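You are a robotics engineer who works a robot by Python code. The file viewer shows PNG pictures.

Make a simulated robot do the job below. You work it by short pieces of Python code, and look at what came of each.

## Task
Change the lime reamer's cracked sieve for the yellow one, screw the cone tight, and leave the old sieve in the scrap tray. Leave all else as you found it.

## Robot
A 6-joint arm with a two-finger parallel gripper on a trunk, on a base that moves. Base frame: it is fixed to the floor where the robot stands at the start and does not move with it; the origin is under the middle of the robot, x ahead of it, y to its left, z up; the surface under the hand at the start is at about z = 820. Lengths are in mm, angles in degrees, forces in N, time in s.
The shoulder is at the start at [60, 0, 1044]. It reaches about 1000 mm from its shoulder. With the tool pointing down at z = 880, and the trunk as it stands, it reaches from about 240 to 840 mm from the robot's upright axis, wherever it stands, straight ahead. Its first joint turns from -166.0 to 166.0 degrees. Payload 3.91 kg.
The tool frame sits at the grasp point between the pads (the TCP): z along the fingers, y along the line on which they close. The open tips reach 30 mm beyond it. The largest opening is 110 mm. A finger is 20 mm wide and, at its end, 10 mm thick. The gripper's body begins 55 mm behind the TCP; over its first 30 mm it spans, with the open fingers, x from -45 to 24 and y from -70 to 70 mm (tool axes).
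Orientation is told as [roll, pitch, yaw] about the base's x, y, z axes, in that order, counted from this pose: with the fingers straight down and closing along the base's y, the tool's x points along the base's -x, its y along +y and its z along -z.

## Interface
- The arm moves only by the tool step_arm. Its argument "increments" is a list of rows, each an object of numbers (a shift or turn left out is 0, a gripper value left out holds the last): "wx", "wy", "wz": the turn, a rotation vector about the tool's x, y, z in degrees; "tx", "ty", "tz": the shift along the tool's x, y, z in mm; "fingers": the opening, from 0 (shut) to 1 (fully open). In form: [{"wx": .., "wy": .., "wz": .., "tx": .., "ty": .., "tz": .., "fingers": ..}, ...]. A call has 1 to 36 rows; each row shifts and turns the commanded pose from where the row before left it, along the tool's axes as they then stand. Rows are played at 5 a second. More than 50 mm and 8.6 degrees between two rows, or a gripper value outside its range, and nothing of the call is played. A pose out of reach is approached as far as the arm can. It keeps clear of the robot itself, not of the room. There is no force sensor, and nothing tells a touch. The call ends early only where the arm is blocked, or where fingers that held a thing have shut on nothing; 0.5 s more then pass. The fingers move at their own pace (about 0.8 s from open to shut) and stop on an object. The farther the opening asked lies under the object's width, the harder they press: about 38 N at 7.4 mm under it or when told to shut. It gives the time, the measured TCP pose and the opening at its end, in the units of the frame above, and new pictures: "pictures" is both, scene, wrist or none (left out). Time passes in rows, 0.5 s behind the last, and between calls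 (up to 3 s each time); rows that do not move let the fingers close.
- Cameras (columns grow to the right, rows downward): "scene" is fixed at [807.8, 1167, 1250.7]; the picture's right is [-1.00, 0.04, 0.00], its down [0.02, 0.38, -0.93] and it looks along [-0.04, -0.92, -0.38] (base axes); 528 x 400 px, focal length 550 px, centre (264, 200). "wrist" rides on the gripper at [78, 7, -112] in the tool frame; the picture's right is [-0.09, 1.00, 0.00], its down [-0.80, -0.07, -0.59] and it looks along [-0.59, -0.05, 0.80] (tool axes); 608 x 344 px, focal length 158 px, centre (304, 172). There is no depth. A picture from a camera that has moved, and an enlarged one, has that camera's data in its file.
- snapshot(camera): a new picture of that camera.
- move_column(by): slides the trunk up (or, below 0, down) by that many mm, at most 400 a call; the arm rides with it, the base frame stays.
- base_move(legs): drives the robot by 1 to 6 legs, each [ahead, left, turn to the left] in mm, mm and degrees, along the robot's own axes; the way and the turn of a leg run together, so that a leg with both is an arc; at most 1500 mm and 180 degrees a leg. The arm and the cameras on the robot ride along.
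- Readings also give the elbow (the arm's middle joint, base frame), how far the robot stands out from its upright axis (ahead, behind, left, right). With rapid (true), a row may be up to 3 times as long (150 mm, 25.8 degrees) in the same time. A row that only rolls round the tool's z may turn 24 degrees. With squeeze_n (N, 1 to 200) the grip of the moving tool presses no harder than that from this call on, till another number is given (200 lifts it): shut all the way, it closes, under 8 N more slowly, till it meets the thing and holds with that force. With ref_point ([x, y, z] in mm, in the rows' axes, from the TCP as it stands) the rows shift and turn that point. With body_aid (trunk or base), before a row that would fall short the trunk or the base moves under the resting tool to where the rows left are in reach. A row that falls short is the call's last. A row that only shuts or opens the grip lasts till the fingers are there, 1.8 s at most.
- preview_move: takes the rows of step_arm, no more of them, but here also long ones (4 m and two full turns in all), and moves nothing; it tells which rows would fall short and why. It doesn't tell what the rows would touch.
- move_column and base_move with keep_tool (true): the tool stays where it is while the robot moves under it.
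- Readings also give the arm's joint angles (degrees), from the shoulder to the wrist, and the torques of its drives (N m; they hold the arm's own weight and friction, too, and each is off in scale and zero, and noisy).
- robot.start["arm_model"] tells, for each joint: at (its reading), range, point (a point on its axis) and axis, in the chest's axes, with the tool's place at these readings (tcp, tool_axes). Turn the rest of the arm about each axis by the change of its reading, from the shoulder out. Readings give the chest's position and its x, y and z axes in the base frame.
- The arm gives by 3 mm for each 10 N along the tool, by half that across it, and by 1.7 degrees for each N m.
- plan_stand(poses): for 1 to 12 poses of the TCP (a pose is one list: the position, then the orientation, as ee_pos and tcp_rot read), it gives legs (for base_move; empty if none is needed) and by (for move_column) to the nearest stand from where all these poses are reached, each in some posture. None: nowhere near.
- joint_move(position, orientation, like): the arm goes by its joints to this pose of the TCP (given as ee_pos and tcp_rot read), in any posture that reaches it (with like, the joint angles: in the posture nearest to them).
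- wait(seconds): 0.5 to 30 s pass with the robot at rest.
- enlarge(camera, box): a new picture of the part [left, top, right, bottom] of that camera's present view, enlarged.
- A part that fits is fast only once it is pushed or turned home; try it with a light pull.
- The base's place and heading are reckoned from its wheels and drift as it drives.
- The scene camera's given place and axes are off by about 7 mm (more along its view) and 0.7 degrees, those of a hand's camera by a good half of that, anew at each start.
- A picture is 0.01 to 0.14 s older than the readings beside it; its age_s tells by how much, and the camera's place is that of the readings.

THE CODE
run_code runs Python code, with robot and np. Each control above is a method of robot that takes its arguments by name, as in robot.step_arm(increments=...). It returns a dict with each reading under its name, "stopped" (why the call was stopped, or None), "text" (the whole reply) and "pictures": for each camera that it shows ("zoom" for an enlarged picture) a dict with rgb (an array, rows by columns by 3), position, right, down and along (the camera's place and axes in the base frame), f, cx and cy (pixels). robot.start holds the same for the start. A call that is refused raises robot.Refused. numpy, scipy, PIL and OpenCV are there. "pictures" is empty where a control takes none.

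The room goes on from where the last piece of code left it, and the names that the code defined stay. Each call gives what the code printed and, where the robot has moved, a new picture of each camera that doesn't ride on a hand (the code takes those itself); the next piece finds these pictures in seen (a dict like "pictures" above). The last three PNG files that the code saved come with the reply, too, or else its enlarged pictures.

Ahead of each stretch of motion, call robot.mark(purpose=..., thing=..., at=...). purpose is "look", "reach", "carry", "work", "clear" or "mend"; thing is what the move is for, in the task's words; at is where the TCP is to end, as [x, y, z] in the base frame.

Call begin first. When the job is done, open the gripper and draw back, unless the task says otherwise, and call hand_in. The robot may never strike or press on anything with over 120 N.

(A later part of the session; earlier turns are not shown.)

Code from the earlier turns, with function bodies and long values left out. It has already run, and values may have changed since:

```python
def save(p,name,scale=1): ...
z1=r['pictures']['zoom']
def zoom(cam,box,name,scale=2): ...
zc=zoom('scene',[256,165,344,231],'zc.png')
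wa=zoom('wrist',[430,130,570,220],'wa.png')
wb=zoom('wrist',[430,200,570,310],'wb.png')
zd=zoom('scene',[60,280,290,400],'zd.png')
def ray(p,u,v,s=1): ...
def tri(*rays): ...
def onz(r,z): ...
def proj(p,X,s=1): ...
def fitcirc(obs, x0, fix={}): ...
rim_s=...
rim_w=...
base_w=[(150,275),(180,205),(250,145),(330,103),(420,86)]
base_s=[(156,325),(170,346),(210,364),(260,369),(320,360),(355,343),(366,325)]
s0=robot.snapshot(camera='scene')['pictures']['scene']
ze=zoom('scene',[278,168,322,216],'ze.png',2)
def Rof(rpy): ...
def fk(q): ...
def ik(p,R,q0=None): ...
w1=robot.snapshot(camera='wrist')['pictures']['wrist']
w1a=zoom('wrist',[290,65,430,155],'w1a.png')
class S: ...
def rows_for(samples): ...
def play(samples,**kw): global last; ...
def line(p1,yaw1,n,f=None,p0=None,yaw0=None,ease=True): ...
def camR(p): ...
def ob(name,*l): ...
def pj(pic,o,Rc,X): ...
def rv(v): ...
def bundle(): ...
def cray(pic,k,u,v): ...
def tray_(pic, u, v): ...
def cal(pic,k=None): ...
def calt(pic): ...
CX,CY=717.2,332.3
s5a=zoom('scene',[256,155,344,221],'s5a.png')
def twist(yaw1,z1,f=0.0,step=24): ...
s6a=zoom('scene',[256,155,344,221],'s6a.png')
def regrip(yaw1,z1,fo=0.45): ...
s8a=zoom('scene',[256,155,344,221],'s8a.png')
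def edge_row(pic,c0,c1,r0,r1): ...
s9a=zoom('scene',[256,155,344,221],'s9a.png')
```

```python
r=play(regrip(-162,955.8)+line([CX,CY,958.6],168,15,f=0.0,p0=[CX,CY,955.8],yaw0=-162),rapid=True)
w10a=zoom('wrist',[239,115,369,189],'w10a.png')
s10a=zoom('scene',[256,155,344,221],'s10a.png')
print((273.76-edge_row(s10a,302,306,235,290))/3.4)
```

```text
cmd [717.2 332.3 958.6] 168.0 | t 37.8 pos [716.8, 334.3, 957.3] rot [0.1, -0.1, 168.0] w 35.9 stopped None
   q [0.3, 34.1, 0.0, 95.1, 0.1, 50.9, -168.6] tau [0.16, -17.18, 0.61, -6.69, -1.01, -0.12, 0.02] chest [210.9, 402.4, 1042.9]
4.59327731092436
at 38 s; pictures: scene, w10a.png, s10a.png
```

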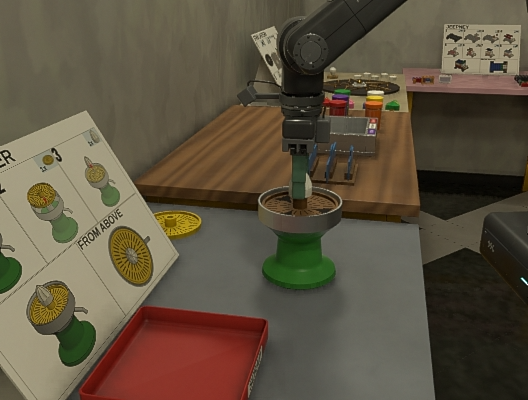

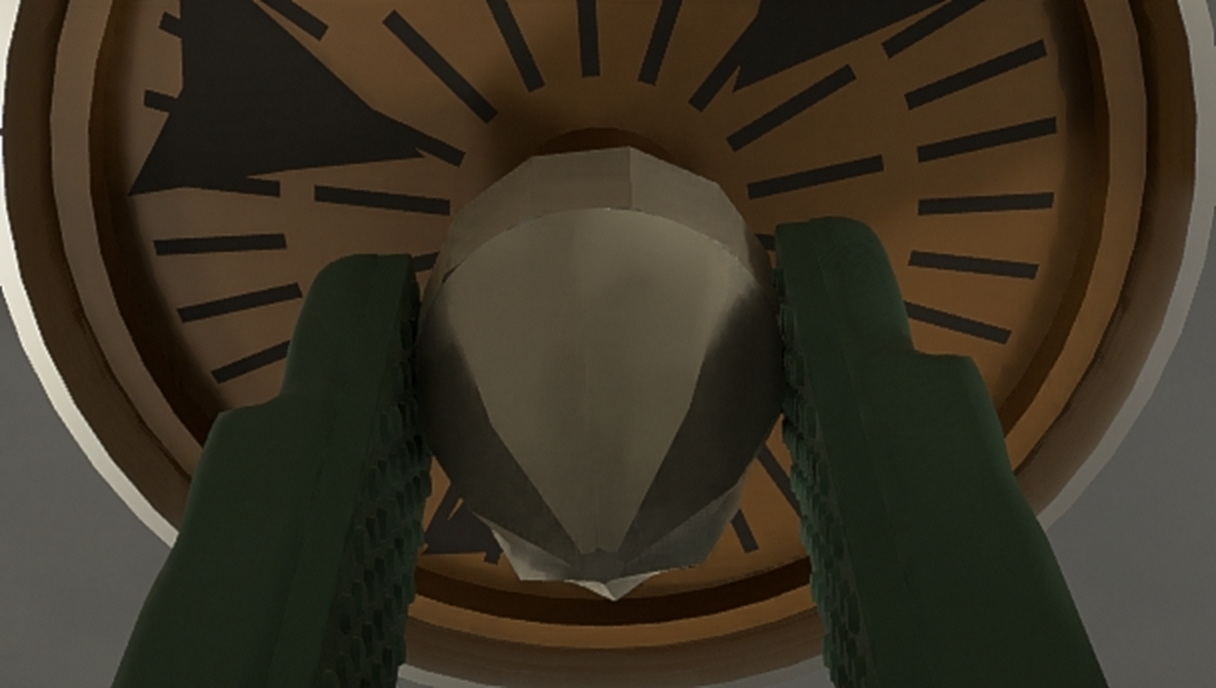

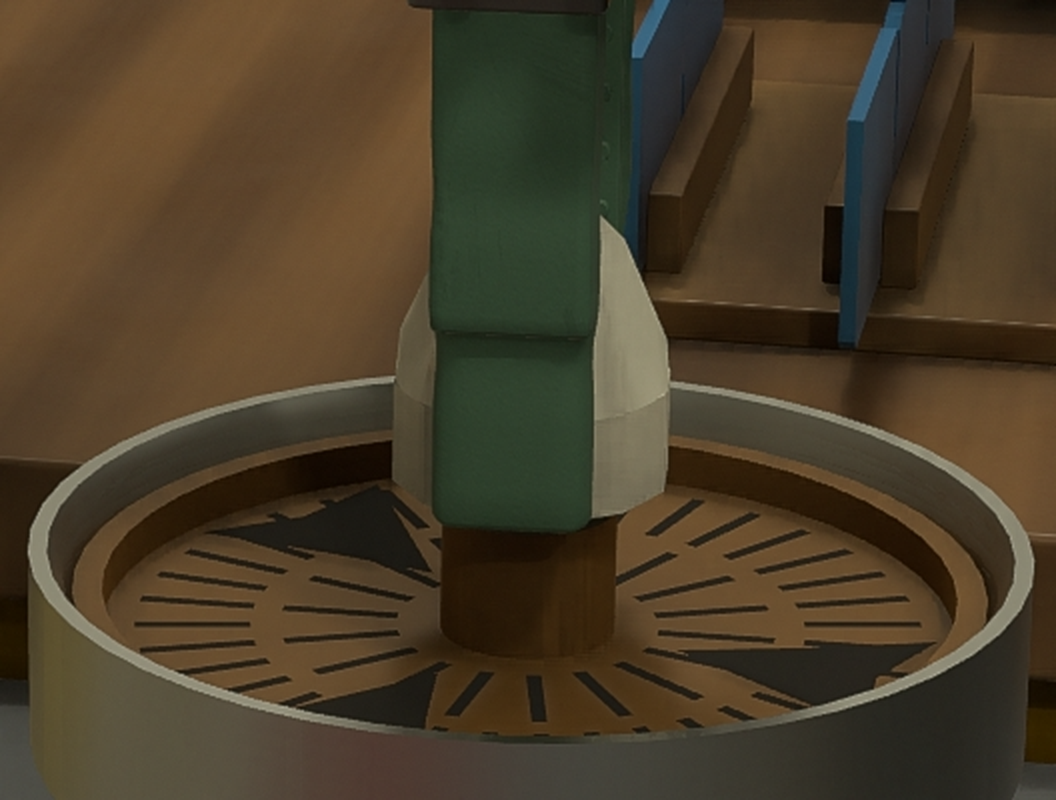

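```python
r=play(regrip(-162,957.0)+line([CX,CY,959.9],168,15,f=0.0,p0=[CX,CY,957.0],yaw0=-162),rapid=True)
w11a=zoom('wrist',[239,115,369,189],'w11a.png')
s11a=zoom('scene',[256,155,344,221],'s11a.png')
print((273.76-edge_row(s11a,302,306,235,290))/3.4)
```

```text
cmd [717.2 332.3 959.9] 168.0 | t 45.7 pos [717.8, 332.9, 958.7] rot [0.2, -0.1, 168.1] w 35.9 stopped None
   q [0.2, 33.9, 0.0, 94.9, -0.1, 51.3, -168.5] tau [0.3, -15.95, 0.49, -6.06, -0.76, 0.05, 0.02] chest [210.7, 402.4, 1043.0]
6.979963235294118
at 46 s; pictures: scene, w11a.png, s11a.png
```

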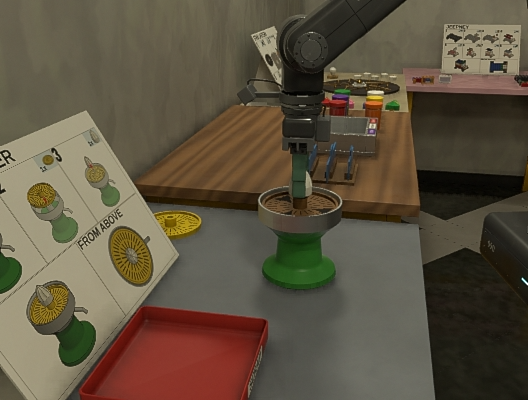

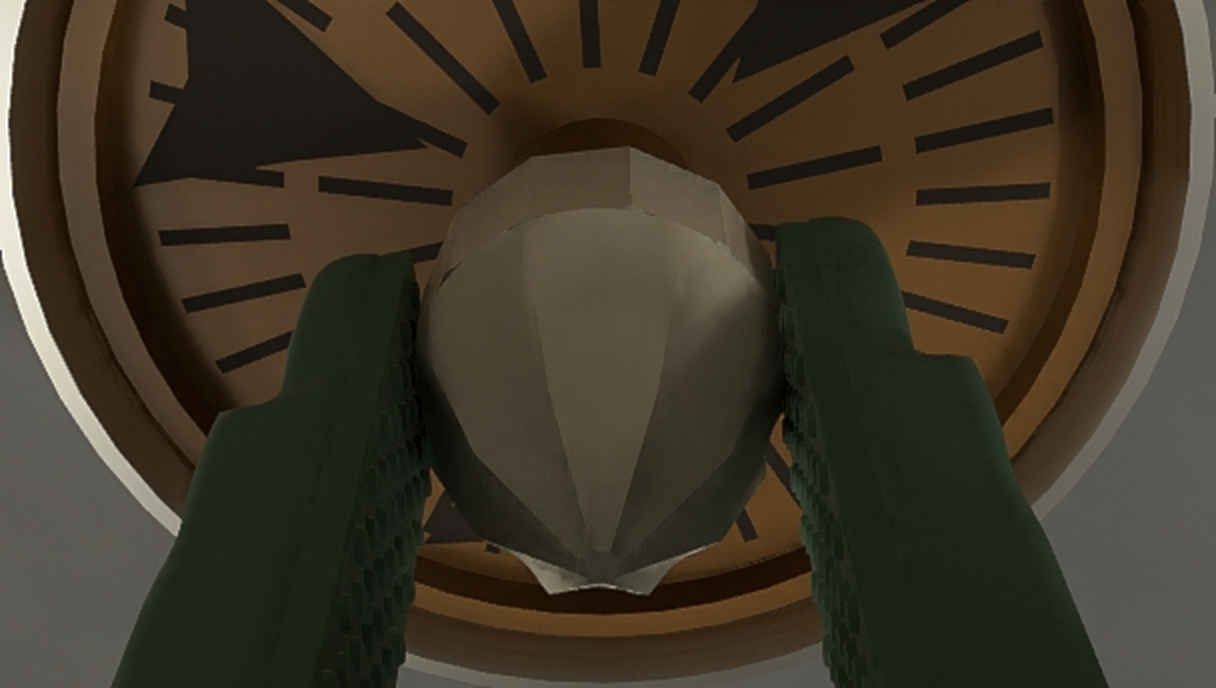

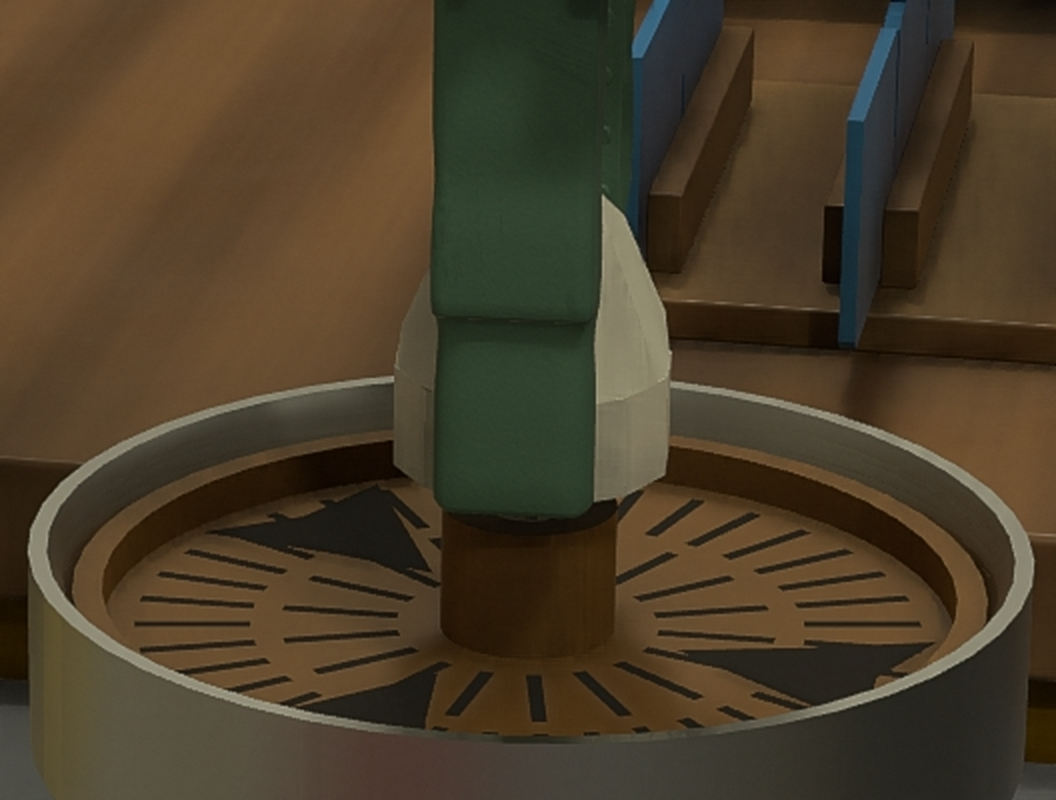

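```python
robot.mark(purpose='carry',thing='cone (set it aside on the table)',at=[650,500,813])
r=play([([CX,CY,z],168,0.0) for z in (964,972,984,996)])
s12a=zoom('scene',[256,155,344,221],'s12a.png')
w12a=zoom('wrist',[239,85,369,159],'w12a.png')
print('base',fitcirc([(cal(z1),base_s,1),(cal(wa,0),base_w,2),(cal(w1a,1),[(480,59),(400,85),(330,140),(285,215),(540,65)],2)],[716,334,780,64]))
print('rim',fitcirc([(cal(zc),rim_s,2),(cal(wa,0),rim_w,2)],[716,334,900,68]))
print('collar bottom',fitcirc([(cal(ze),[(341,488),(388,524),(473,546),(577,548),(667,533),(718,500)],2)],[717,332.7,918,18.6],fix={0:717,1:332.7}))
```

```text
cmd [717.2 332.3 996. ] 168 | t 47.0 pos [718.2, 332.4, 995.9] rot [0.1, -0.1, 167.9] w 35.9 stopped None
   q [0.2, 30.3, 0.0, 92.9, 0.0, 56.8, -168.4] tau [0.49, -16.04, 0.65, -6.47, -0.89, 0.02, -0.02] chest [210.6, 402.4, 1043.0]
base (array([717.07, 332.45, 781.29,  63.67]), 1.5339073493265585)
rim (array([717.13, 332.86, 913.65,  68.82]), 3.130773125646765)
collar bottom (array([717.  , 332.7 , 919.32,  18.95]), 0.9163729744626034)
at 47 s; pictures: scene, s12a.png, w12a.png
```

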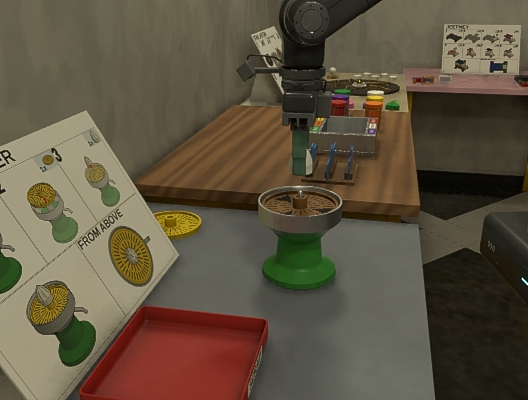

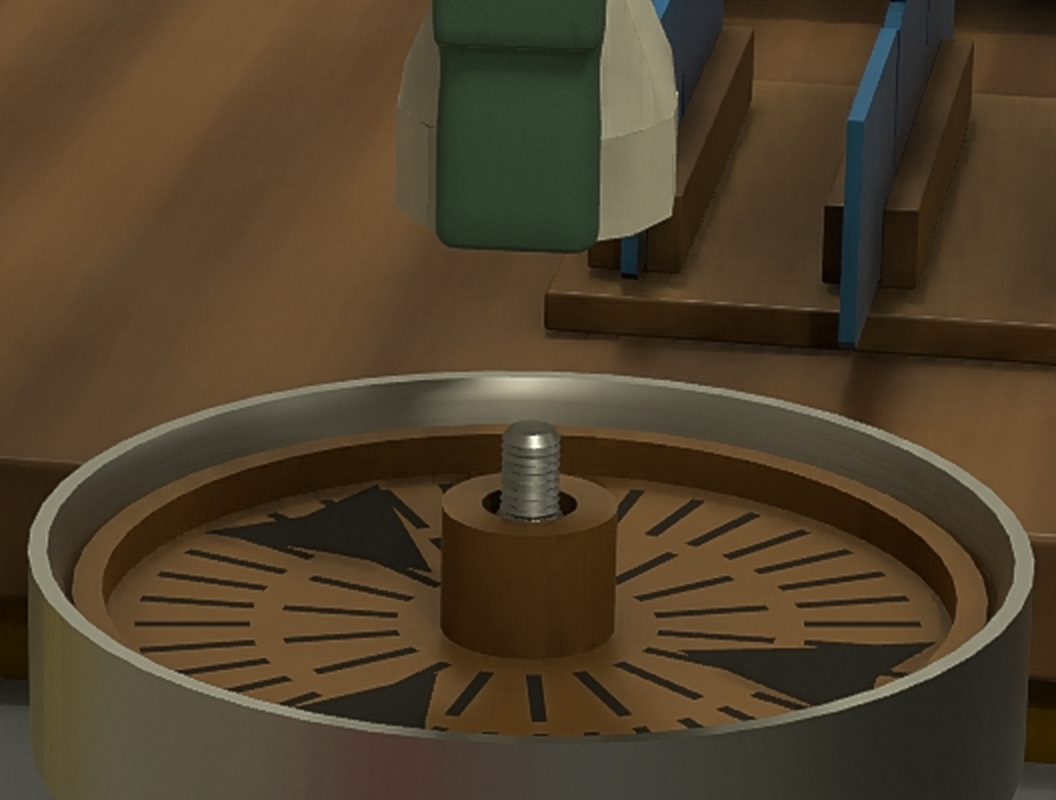

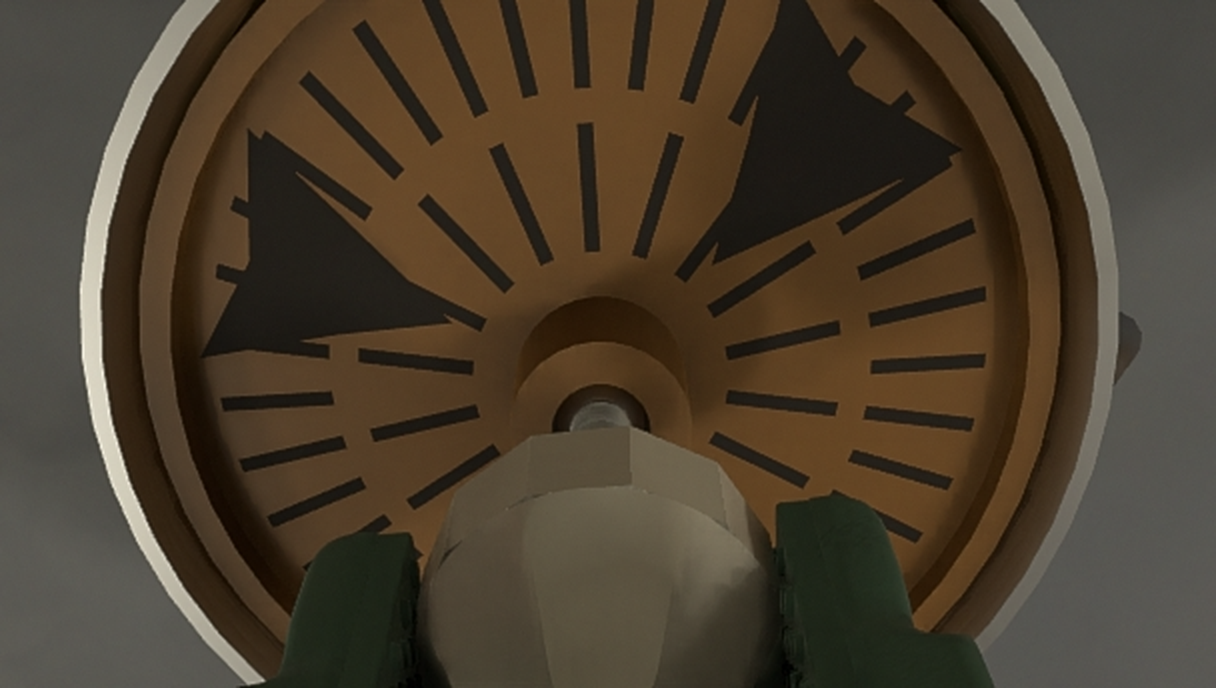

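```python
def bez(ctrl,yaw1,n,f=None,yaw0=None,yspan=(0,1)):
    ctrl=np.array(ctrl,float); yaw0=S.yaw if yaw0 is None else yaw0
    from math import comb
    t=np.linspace(0,1,400)[:,None]; m=len(ctrl)-1
    B=sum(comb(m,i)*t**i*(1-t)**(m-i)*ctrl[i] for i in range(m+1))
    L=np.r_[0,np.cumsum(np.linalg.norm(np.diff(B,axis=0),axis=1))]
    w=np.ones(n); w[0]=w[-1]=.45; w[1]=w[-2]=.85; s=np.cumsum(w)/w.sum()
    out=[]
    for i,a in enumerate(s):
        p=np.array([np.interp(a*L[-1],L,B[:,j]) for j in range(3)])
        b=np.clip(((i+1)/n-yspan[0])/(yspan[1]-yspan[0]),0,1)
        out.append((p,yaw0+(yaw1-yaw0)*b,f))
    return out
PK=(650,500)
sm=bez([S.p,[660,475,1015],[650,500,960],[650,500,824]],168,9,f=0.0)+[([650,500,816],168,0.0),([650,500,812.8],168,0.0)]
for s in sm: print(s[0], round(np.hypot(s[0][0]-CX,s[0][1]-CY)))
r=play(sm)
u,v=proj(cal(s0),[650,500,800]); print(u,v)
BOXP=[int(u)-44,int(v)-33,int(u)+44,int(v)+33]
s13a=zoom('scene',BOXP,'s13a.png')
w13a=zoom('wrist',[239,115,369,189],'w13a.png')
```

```text
[710.47 349.09 997.95] 18
[697.71 380.93 999.64] 52
[682.74 418.27 996.35] 93
[668.69 453.33 982.6 ] 130
[658.27 479.34 954.03] 158
[652.91 492.74 916.44] 173
[650.69 498.27 876.5 ] 179
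[650.07 499.83 842.19] 180
[650. 500. 824.] 181
[650, 500, 816] 181
[650, 500, 812.8] 181
cmd [650.  500.  812.8] 168 | t 49.5 pos [649.8, 500.8, 811.2] rot [0.2, -0.1, 167.9] w 35.9 stopped None
   q [-24.4, 48.3, 0.0, 108.1, 0.1, 23.6, -143.9] tau [-0.1, -17.34, 0.4, -1.56, -0.53, -0.11, 0.09] chest [211.0, 402.6, 1044.6]
357.39835920132293 314.571499685632
at 49 s; pictures: scene, s13a.png, w13a.png
```

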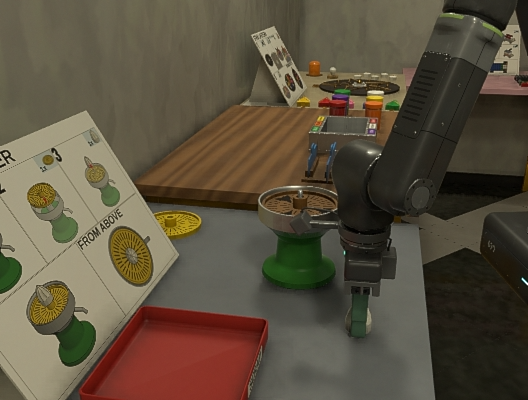

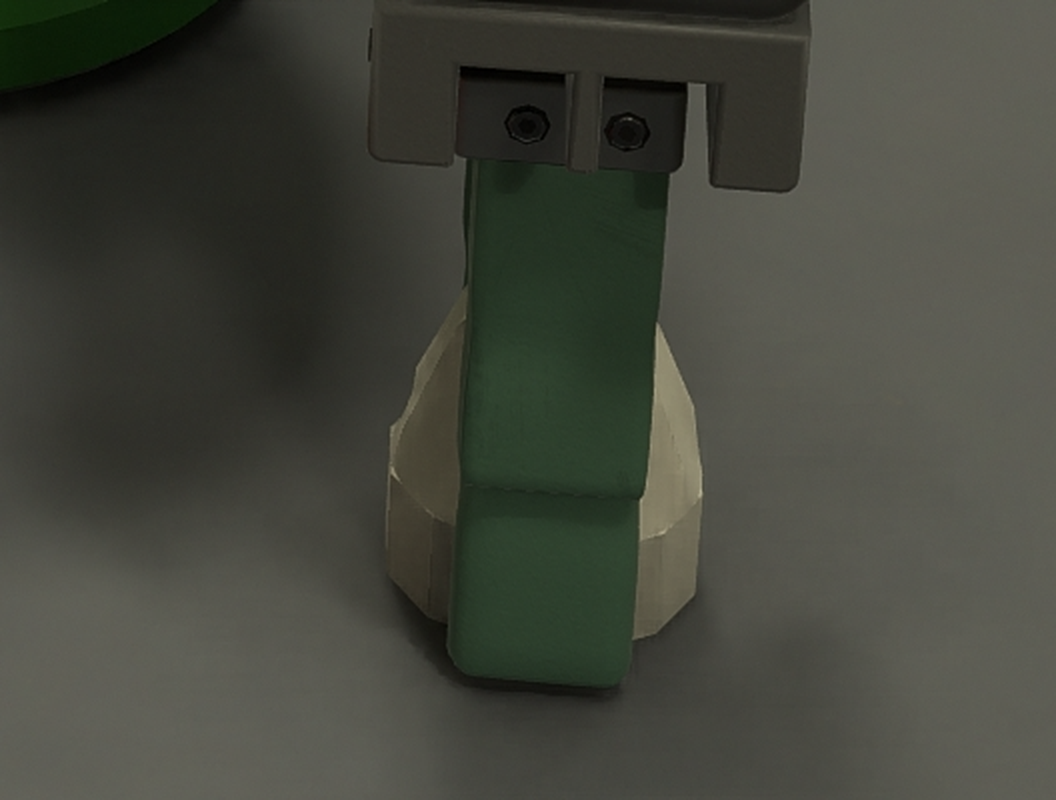

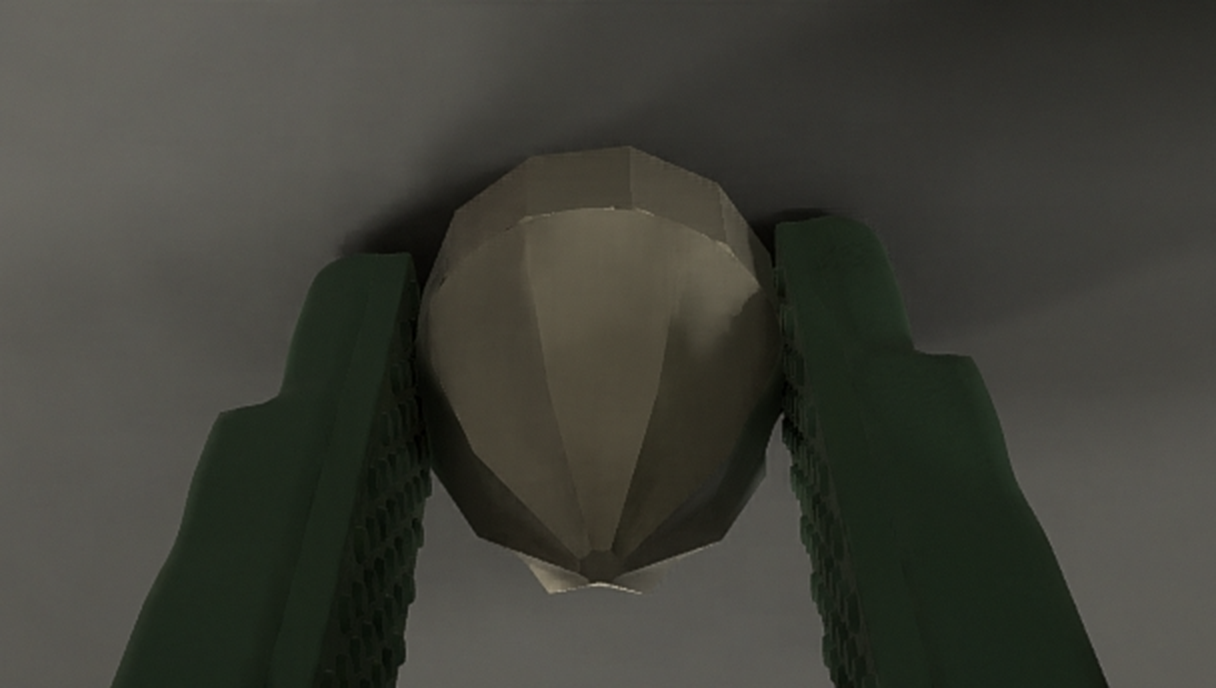

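```python
robot.mark(purpose='clear',thing='cone',at=[650,500,870])
r=play([([650,500,812.3],168,0.0),([650,500,812.3],168,0.45),([650,500,830],168,0.45),([650,500,870],168,0.45)])
s14a=zoom('scene',BOXP,'s14a.png')
robot.mark(purpose='reach',thing='cracked sieve',at=[CX,CY,934.5])
sm=bez([S.p,[650,500,990],[CX-10,CY+30,1050],[CX,CY,975]],80,11,f=0.45)+[([CX,CY,z],80,0.45) for z in (955,941,934.5)]
for s in sm: print(s[0], round(np.hypot(s[0][0]-CX,s[0][1]-CY)))
r=play(sm); P15=r
w15a=zoom('wrist',[239,115,369,189],'w15a.png')
s15a=zoom('scene',[256,155,344,221],'s15a.png')
```

```text
cmd [650. 500. 870.] 168 | t 51.1 pos [649.1, 502.0, 868.7] rot [0.2, -0.1, 167.9] w 50.1 stopped None
   q [-24.4, 39.9, 0.0, 108.0, 0.0, 32.2, -143.8] tau [-0.07, -16.67, 0.5, -3.71, -0.51, 0.04, 0.04] chest [210.8, 402.5, 1044.5]
[650.22 499.47 882.81] 180
[651.86 495.51 906.62] 176
[655.82 485.95 933.13] 165
[661.74 471.59 956.97] 150
[669.32 453.16 977.29] 130
[678.21 431.42 993.35] 107
[ 688.11  407.06 1004.2 ] 80
[ 698.6   380.95 1008.06] 52
[ 708.68  355.32 1001.69] 25
[715.14 338.19 986.17] 6
[717.2 332.3 975. ] 0
[717.2, 332.3, 955] 0
[717.2, 332.3, 941] 0
[717.2, 332.3, 934.5] 0
cmd [717.2 332.3 934.5] 80 | t 54.3 pos [717.7, 332.4, 933.7] rot [0.1, -0.1, 80.0] w 50.1 stopped None
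   q [0.2, 36.5, 0.0, 96.1, 0.0, 47.4, -80.6] tau [0.38, -16.18, 0.92, -4.96, -0.83, -0.16, -0.04] chest [210.5, 401.6, 1044.3]
at 54 s; pictures: scene, s14a.png, w15a.png, s15a.png
```

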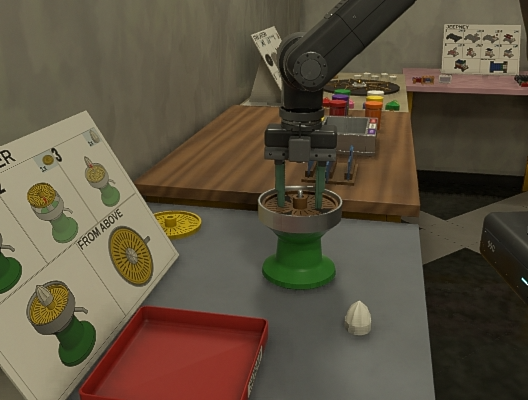

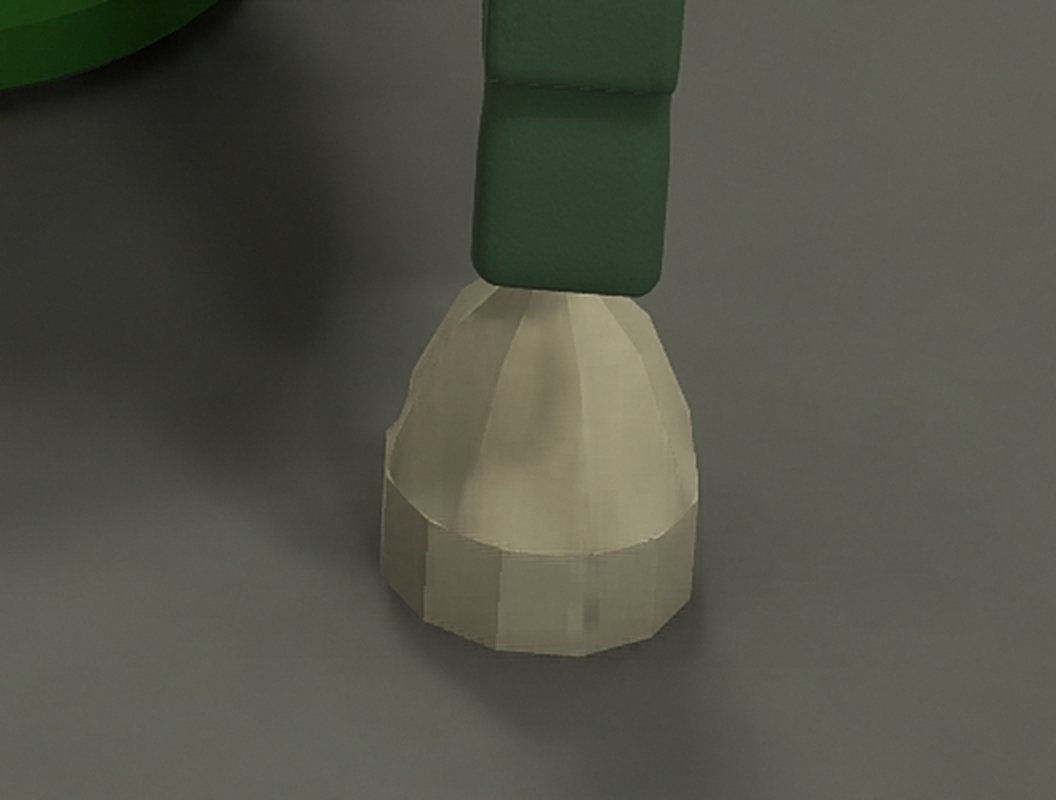

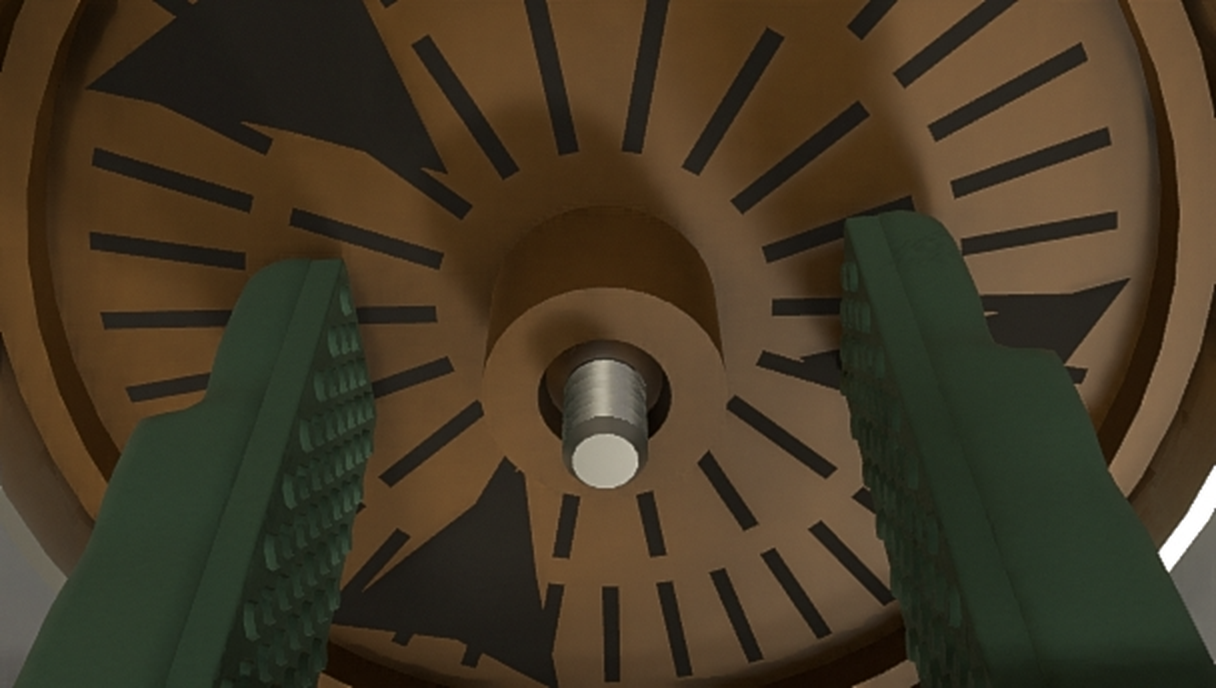

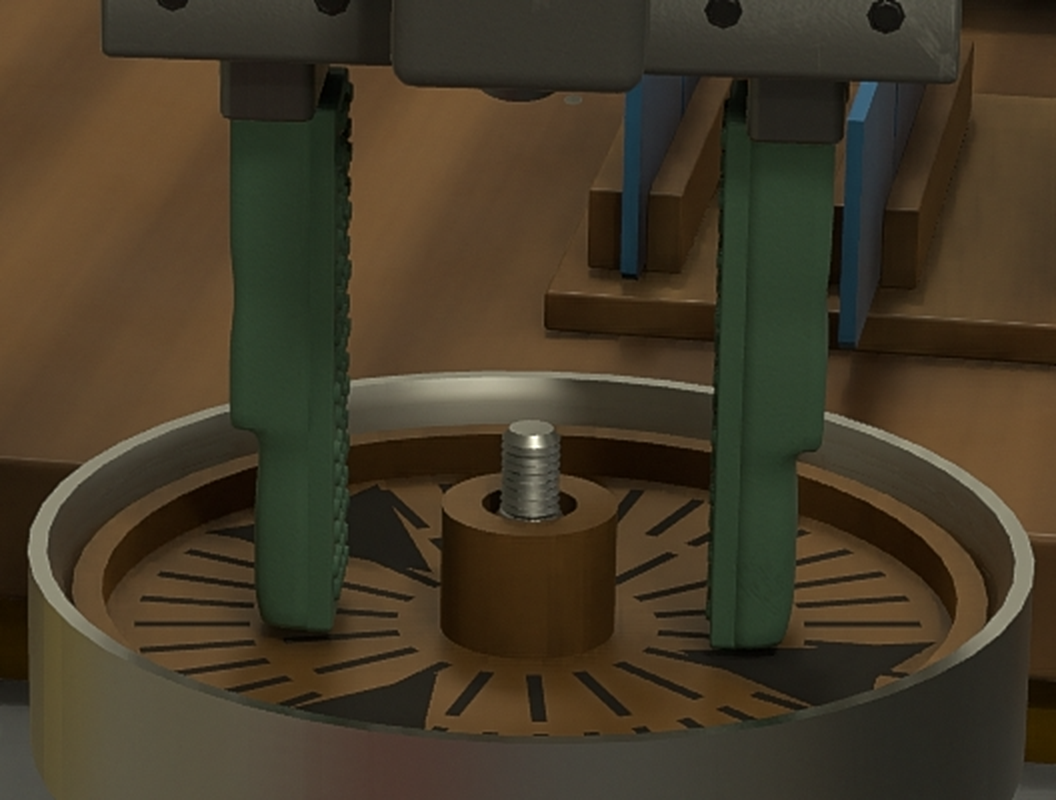

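```python
r=play([([CX,CY,934.5],80,0.0)])
w16a=zoom('wrist',[239,115,369,189],'w16a.png')
robot.mark(purpose='carry',thing='cracked sieve (to the scrap tray)',at=[890,580,819])
r=play([([CX,CY,z],80,0.0) for z in (938,946,958,972,986)]); P17=r
w17a=zoom('wrist',[239,115,369,189],'w17a.png')
s17a=zoom('scene',[256,155,344,221],'s17a.png')
print(tri(cray(zd,None,380,368),cray(wa,0,405,631)),tri(cray(zd,None,88,770),cray(wa,0,710,663)))
print(tri(cray(zd,None,952,432),cray(w1a,1,1018,456)))
tc=[onz(cray(zd,None,u,v),806) for u,v in [(378,366),(957,428),(85,772)]]+[onz(cray(w1,1,951,269),806)]
print(tc,np.mean(tc,0))
```

```text
cmd [717.2 332.3 934.5] 80 | t 55.4 pos [717.6, 332.2, 933.8] rot [0.2, -0.1, 80.0] w 22.4 stopped None
   q [0.2, 36.5, 0.0, 96.0, 0.0, 47.6, -80.6] tau [0.12, -16.53, 0.36, -4.88, -0.79, -0.03, 0.03] chest [210.5, 401.6, 1044.3]
cmd [717.2 332.3 986. ] 80 | t 56.8 pos [718.2, 334.3, 984.5] rot [0.1, -0.1, 80.0] w 22.4 stopped None
   q [0.2, 31.2, 0.0, 93.6, 0.0, 55.2, -80.5] tau [0.66, -15.38, 0.46, -6.13, -0.85, 0.07, -0.06] chest [210.1, 401.6, 1044.3]
(array([960.51, 475.07, 809.74]), [0.7, 0.7]) (array([1004.89,  655.39,  809.09]), [1.09, 1.09])
(array([781.99, 517.7 , 808.34]), [0.6, 0.6])
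[array([963.23, 467.08, 806.  ]), array([779.61, 512.54, 806.  ]), array([1007.91,  651.41,  806.  ]), array([827.13, 696.52, 806.  ])] [894.47 581.89 806.  ]
at 57 s; pictures: scene, w16a.png, w17a.png, s17a.png
```

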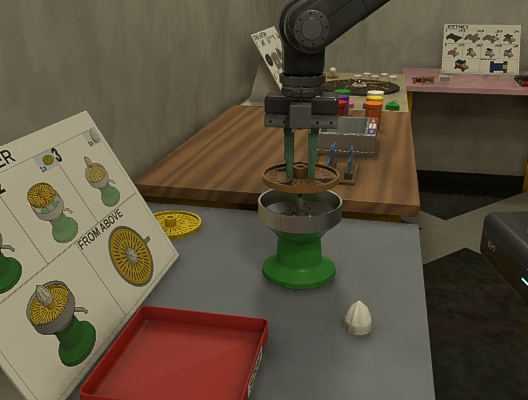

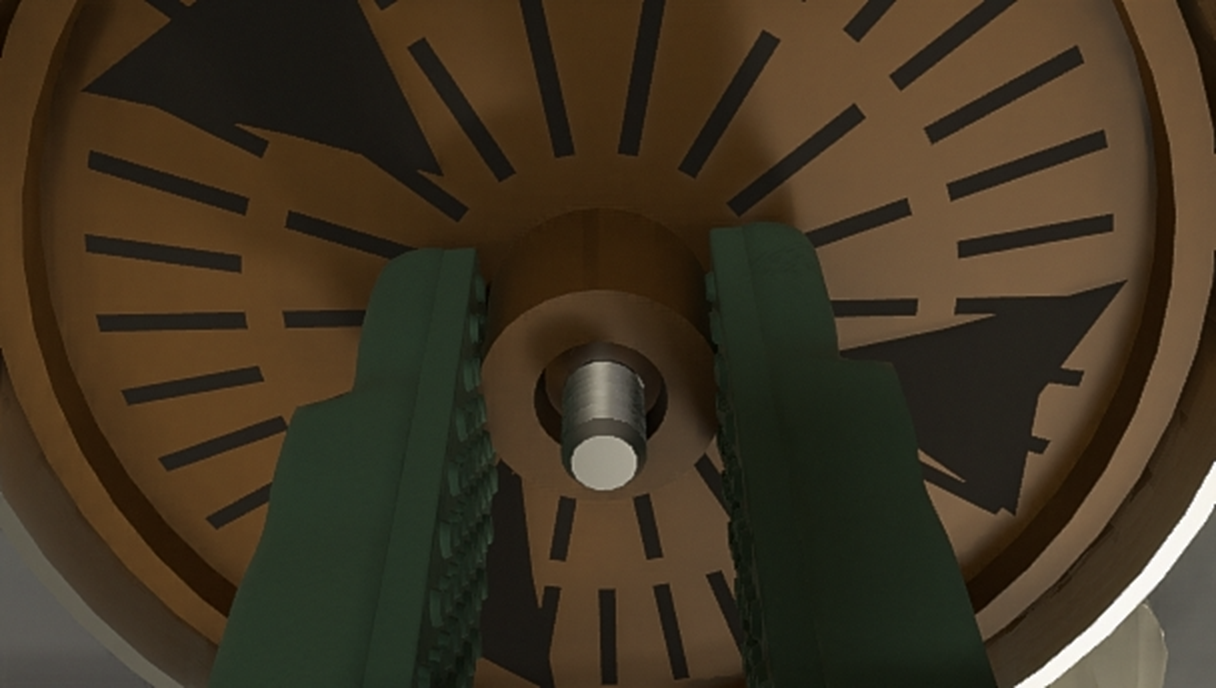

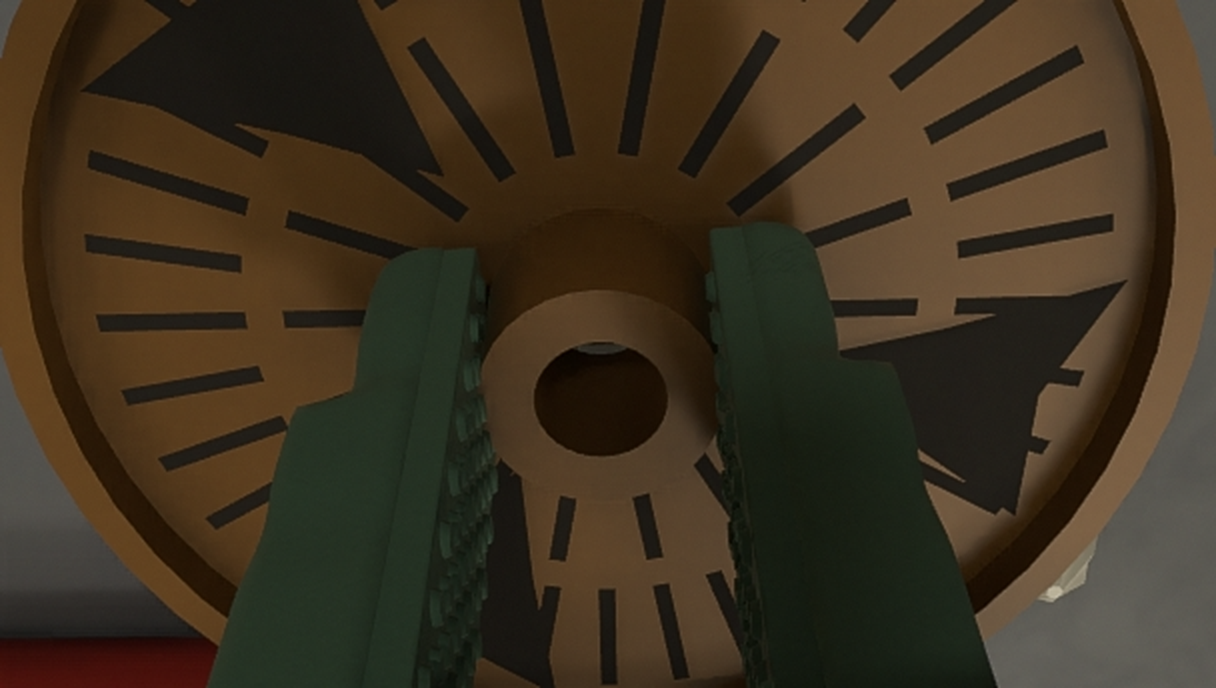

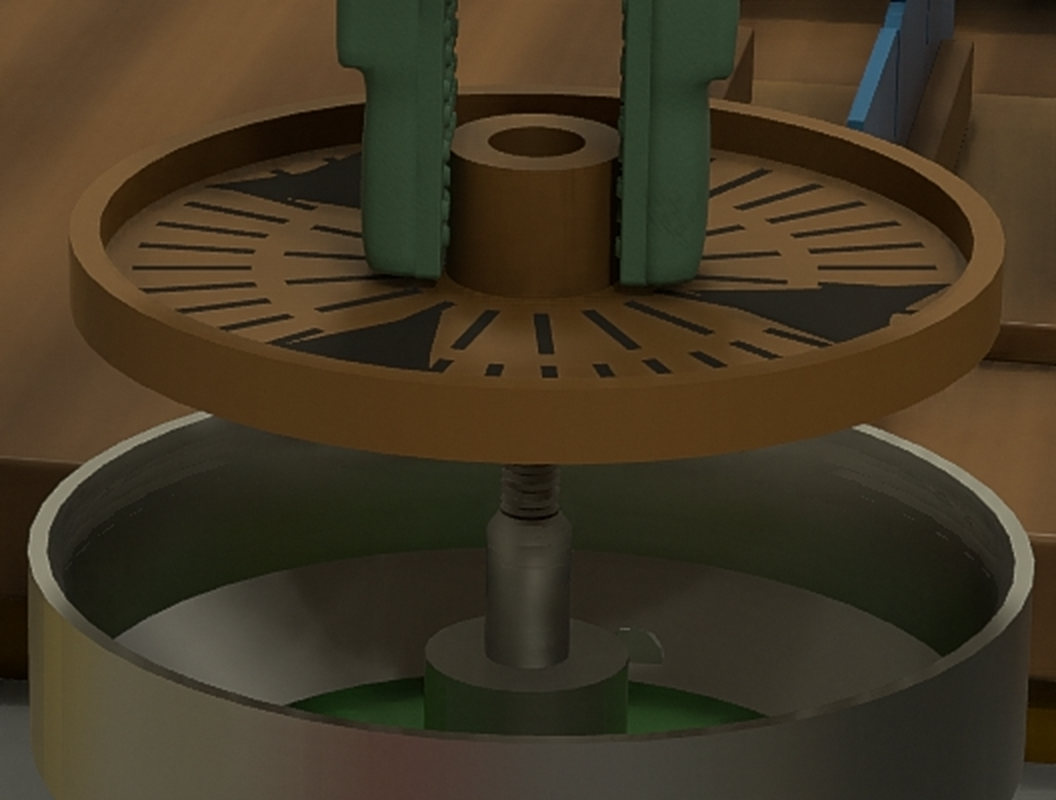

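```python
TX,TY=888,585
sm=bez([S.p,[TX-25,TY-35,1005],[TX,TY,950],[TX,TY,835]],76,11,f=0.0)+[([TX,TY,825],76,0.0),([TX,TY,820.8],76,0.0)]
for s in sm: print(s[0], round(np.hypot(s[0][0]-CX,s[0][1]-CY)))
r=play(sm)
u,v=proj(cal(s0),[TX,TY,800]); print(u,v)
BOXT=[int(u)-66,300,int(u)+66,400]
s18a=zoom('scene',BOXT,'s18a.png')
w18=robot.snapshot(camera='wrist')['pictures']['wrist']; save(w18,'w18.png',2)
s18b=zoom('scene',[256,155,344,221],'s18b.png')
```

```text
[727.6  347.82 987.25] 19
[747.27 377.17 988.99] 54
[770.46 411.71 989.68] 96
[793.67 446.22 988.34] 137
[816.8  480.53 983.96] 179
[839.49 514.09 974.65] 219
[860.59 545.15 957.03] 257
[876.86 568.94 927.44] 285
[885.31 581.17 888.8 ] 300
[887.75 584.65 853.72] 305
[888. 585. 835.] 305
[888, 585, 825] 305
[888, 585, 820.8] 305
cmd [888.  585.  820.8] 76 | t 60.0 pos [888.2, 585.6, 818.8] rot [0.0, 0.1, 76.4] w 22.4 stopped None
   q [-22.6, 65.2, 0.0, 59.0, 0.1, 55.7, -54.0] tau [0.16, -26.25, 0.57, -6.91, -0.84, 0.06, 0.03] chest [212.2, 404.2, 1044.6]
187.33333074055156 357.93481604414455
at 60 s; pictures: scene, s18a.png, w18.png, s18b.png
```

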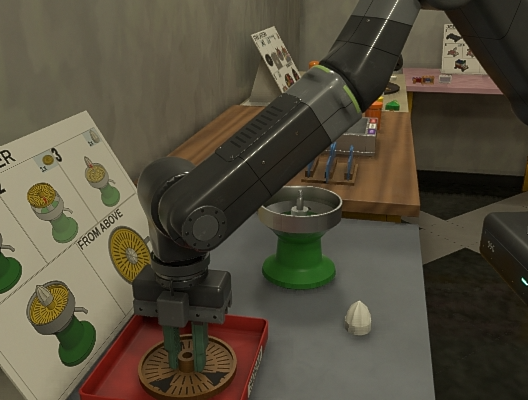

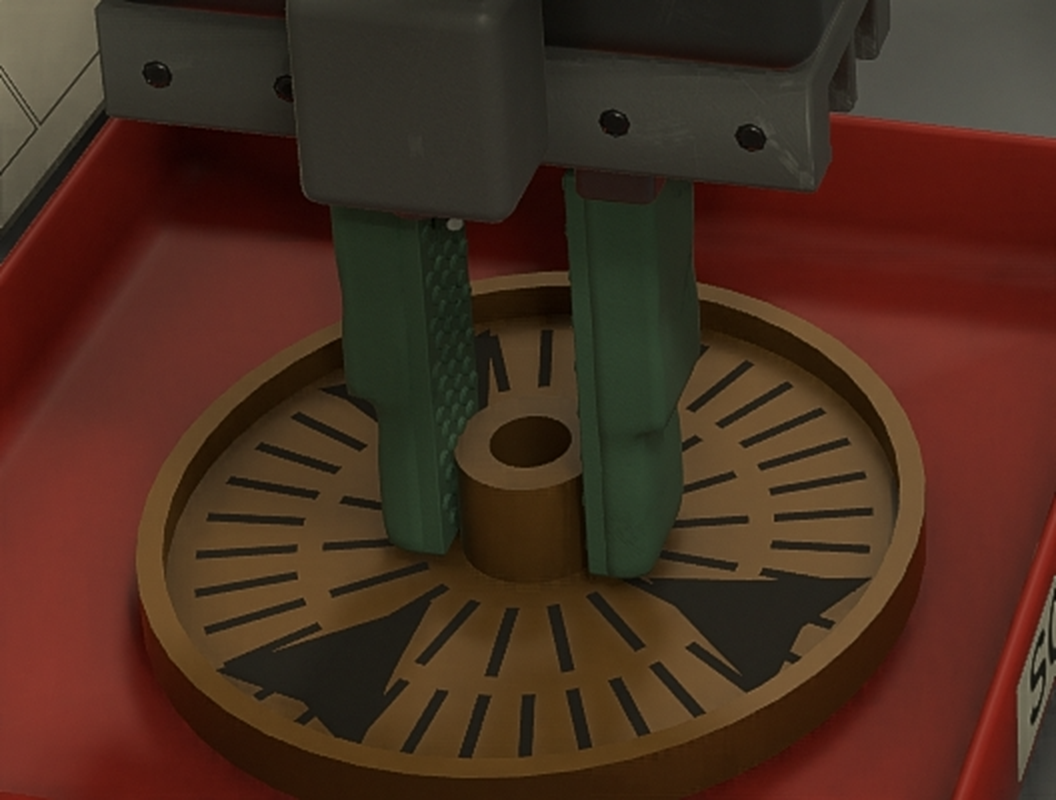

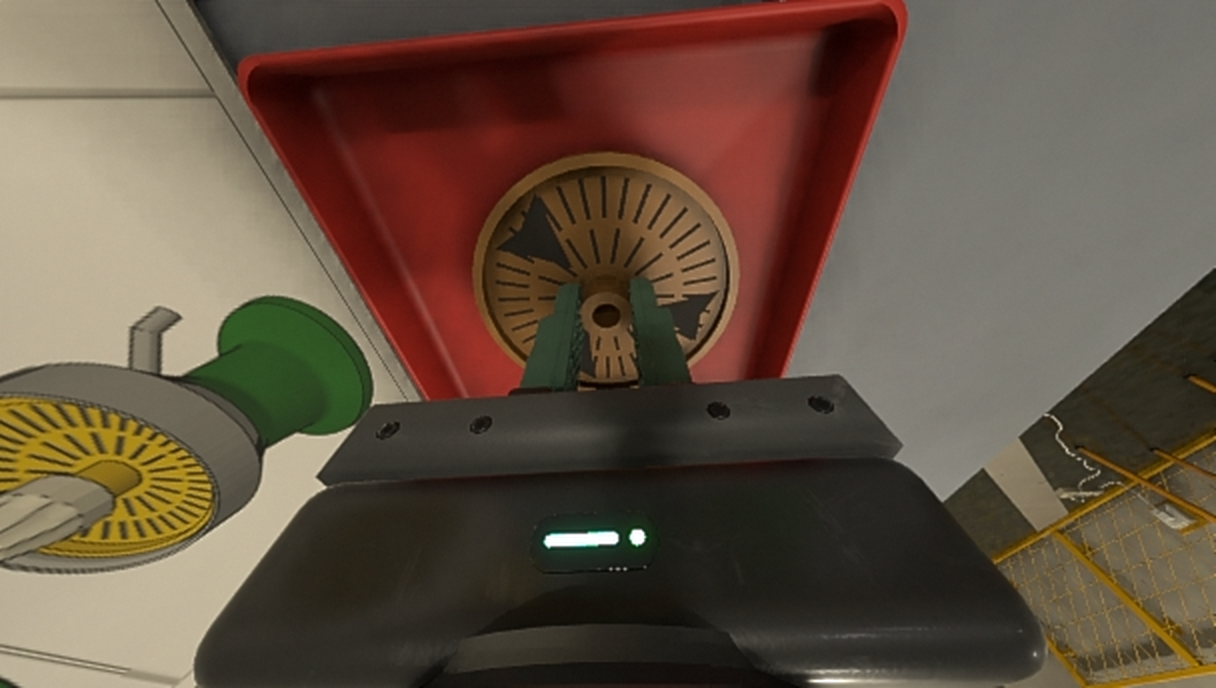

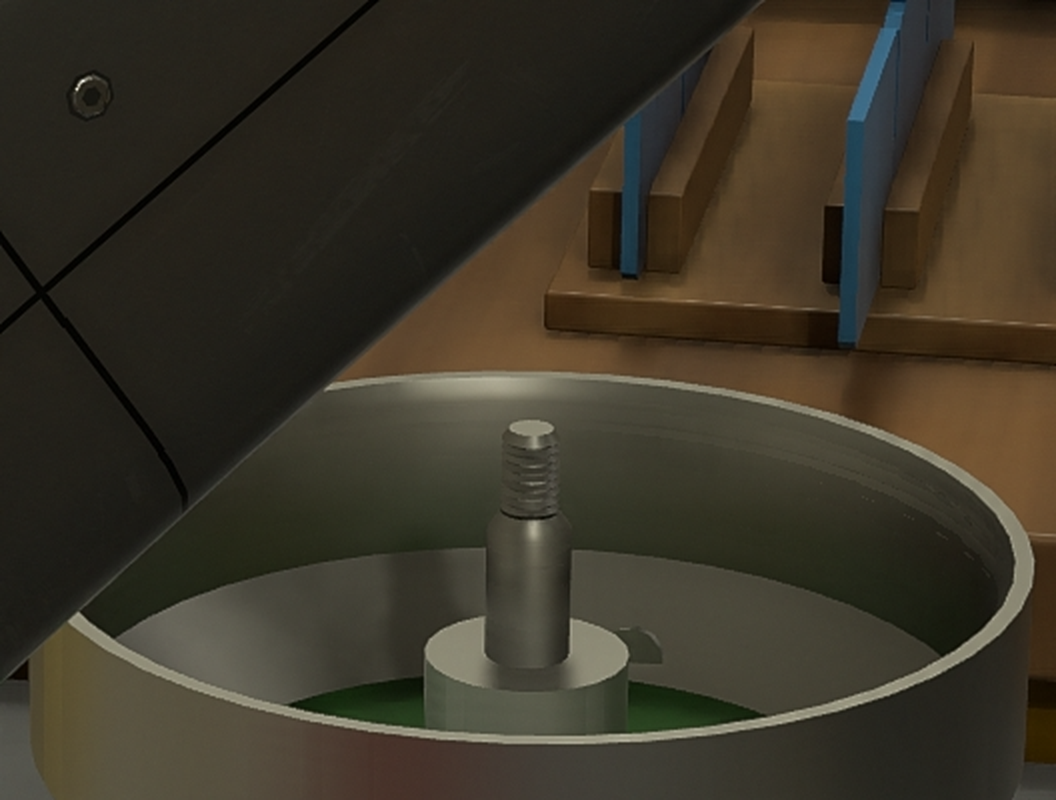

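```python
A=S.X['sheet']; B=onz(cray(wb,0,650,107),784); t=(B-A)/np.linalg.norm(B-A)
o,d=cray(s0,None,86*2,110*2); Tt=o+d*((A-o)@t)/(d@t); print(A,B,Tt)
G=np.array([A+(B-A)*a+(Tt-A)*b for a in np.linspace(0,1,60) for b in np.linspace(0,1,40)])
def clear(sm):
    for p,yaw,f in sm:
        p=np.array(p);R=Rof([0,0,yaw])
        body=[p+R@np.array([x,y,z]) for x in (-45,30) for y in (-75,75) for z in (-55,-120)]+[p+R@np.array([0,y,30]) for y in (-40,40)]+[p+R@np.array([110,y,-105]) for y in (-25,35)]
        az=np.arctan2(p[1]-402,p[0]-270)+.09; lat=np.array([-np.sin(az),np.cos(az),0])
        wr=[p+[0,0,205]+lat*k for k in (0,65)]
        print(p,'body',round(min(np.linalg.norm(G-b,axis=1).min() for b in body)),'wrist',round(min(np.linalg.norm(G-b,axis=1).min() for b in wr)-55),'reamer r',round(np.hypot(p[0]-CX,p[1]-CY)))
YX,YY=959.6,129.4
smY=bez([[TX,TY,870],[TX-5,TY-20,1010],[830,330,1000],[830,110,990],[YX,YY,960],[YX,YY,872]],80,16,f=0.45)
clear(smY+[([YX,YY,840],80,0),([YX,YY,818],80,0)])
print(robot.preview_move(increments=rows_for(smY+[([YX,YY,818],80,0)]))['text'])
```

```text
[929.53 266.32 784.28] [1040.84  677.76  784.  ] [1074.97  227.15 1046.14]
[886.98 580.72 888.01] body 109 wrist 206 reamer r 301
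[883.27 563.58 918.13] body 123 wrist 220 reamer r 285
[877.3  532.34 944.12] body 134 wrist 231 reamer r 256
[871.32 495.41 961.34] body 139 wrist 236 reamer r 224
[866.18 456.09 972.66] body 140 wrist 237 reamer r 194
[862.3  415.69 979.93] body 138 wrist 235 reamer r 167
[860.   374.73 984.2 ] body 133 wrist 230 reamer r 149
[859.64 333.53 985.99] body 125 wrist 222 reamer r 142
[861.73 292.34 985.51] body 113 wrist 211 reamer r 150
[867.04 251.55 982.61] body 102 wrist 198 reamer r 170
[876.71 211.93 976.69] body 94 wrist 179 reamer r 200
[892.44 175.34 966.36] body 82 wrist 153 reamer r 235
[915.55 146.29 948.95] body 76 wrist 123 reamer r 272
[941.95 131.41 921.54] body 76 wrist 89 reamer r 301
[957.28 129.24 890.37] body 74 wrist 61 reamer r 314
[959.6 129.4 872. ] body 74 wrist 52 reamer r 316
[959.6 129.4 840. ] body 79 wrist 39 reamer r 316
[959.6 129.4 818. ] body 84 wrist 31 reamer r 316
every row is in reach
at 60 s; pictures: scene
```

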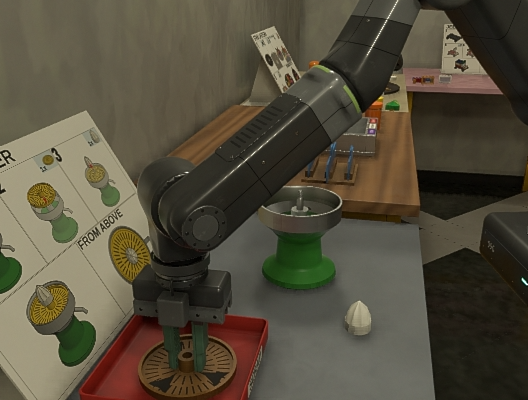

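```python
robot.mark(purpose='clear',thing='cracked sieve',at=[TX,TY,870])
r=play([([TX,TY,820],76,0.0),([TX,TY,820],76,0.45),([TX,TY,838],76,0.45),([TX,TY,870],76,0.45)])
s19a=zoom('scene',BOXT,'s19a.png')
robot.mark(purpose='reach',thing='yellow sieve',at=[YX,YY,818])
r=play(smY+[([YX,YY,850],80,0.45)]); P20=r
w20a=zoom('wrist',[239,95,369,169],'w20a.png')
s20a=zoom('scene',[130,180,218,246],'s20a.png')
```

```text
cmd [888. 585. 870.] 76 | t 61.7 pos [887.0, 585.7, 868.1] rot [0.0, 0.1, 76.4] w 49.6 stopped None
   q [-22.6, 60.9, 0.0, 58.8, 0.0, 60.2, -54.0] tau [-0.06, -25.05, 0.62, -6.56, -0.9, 0.17, -0.05] chest [212.1, 404.1, 1044.5]
cmd [959.6 129.4 850. ] 80 | t 66.1 pos [960.0, 130.3, 849.4] rot [0.1, -0.2, 79.9] w 49.6 stopped None
   q [16.2, 75.4, 0.0, 30.0, 0.2, 74.7, -96.6] tau [0.63, -28.97, 0.73, -7.85, -1.09, -0.11, 0.02] chest [212.6, 404.0, 1044.4]
at 66 s; pictures: scene, s19a.png, w20a.png, s20a.png
```

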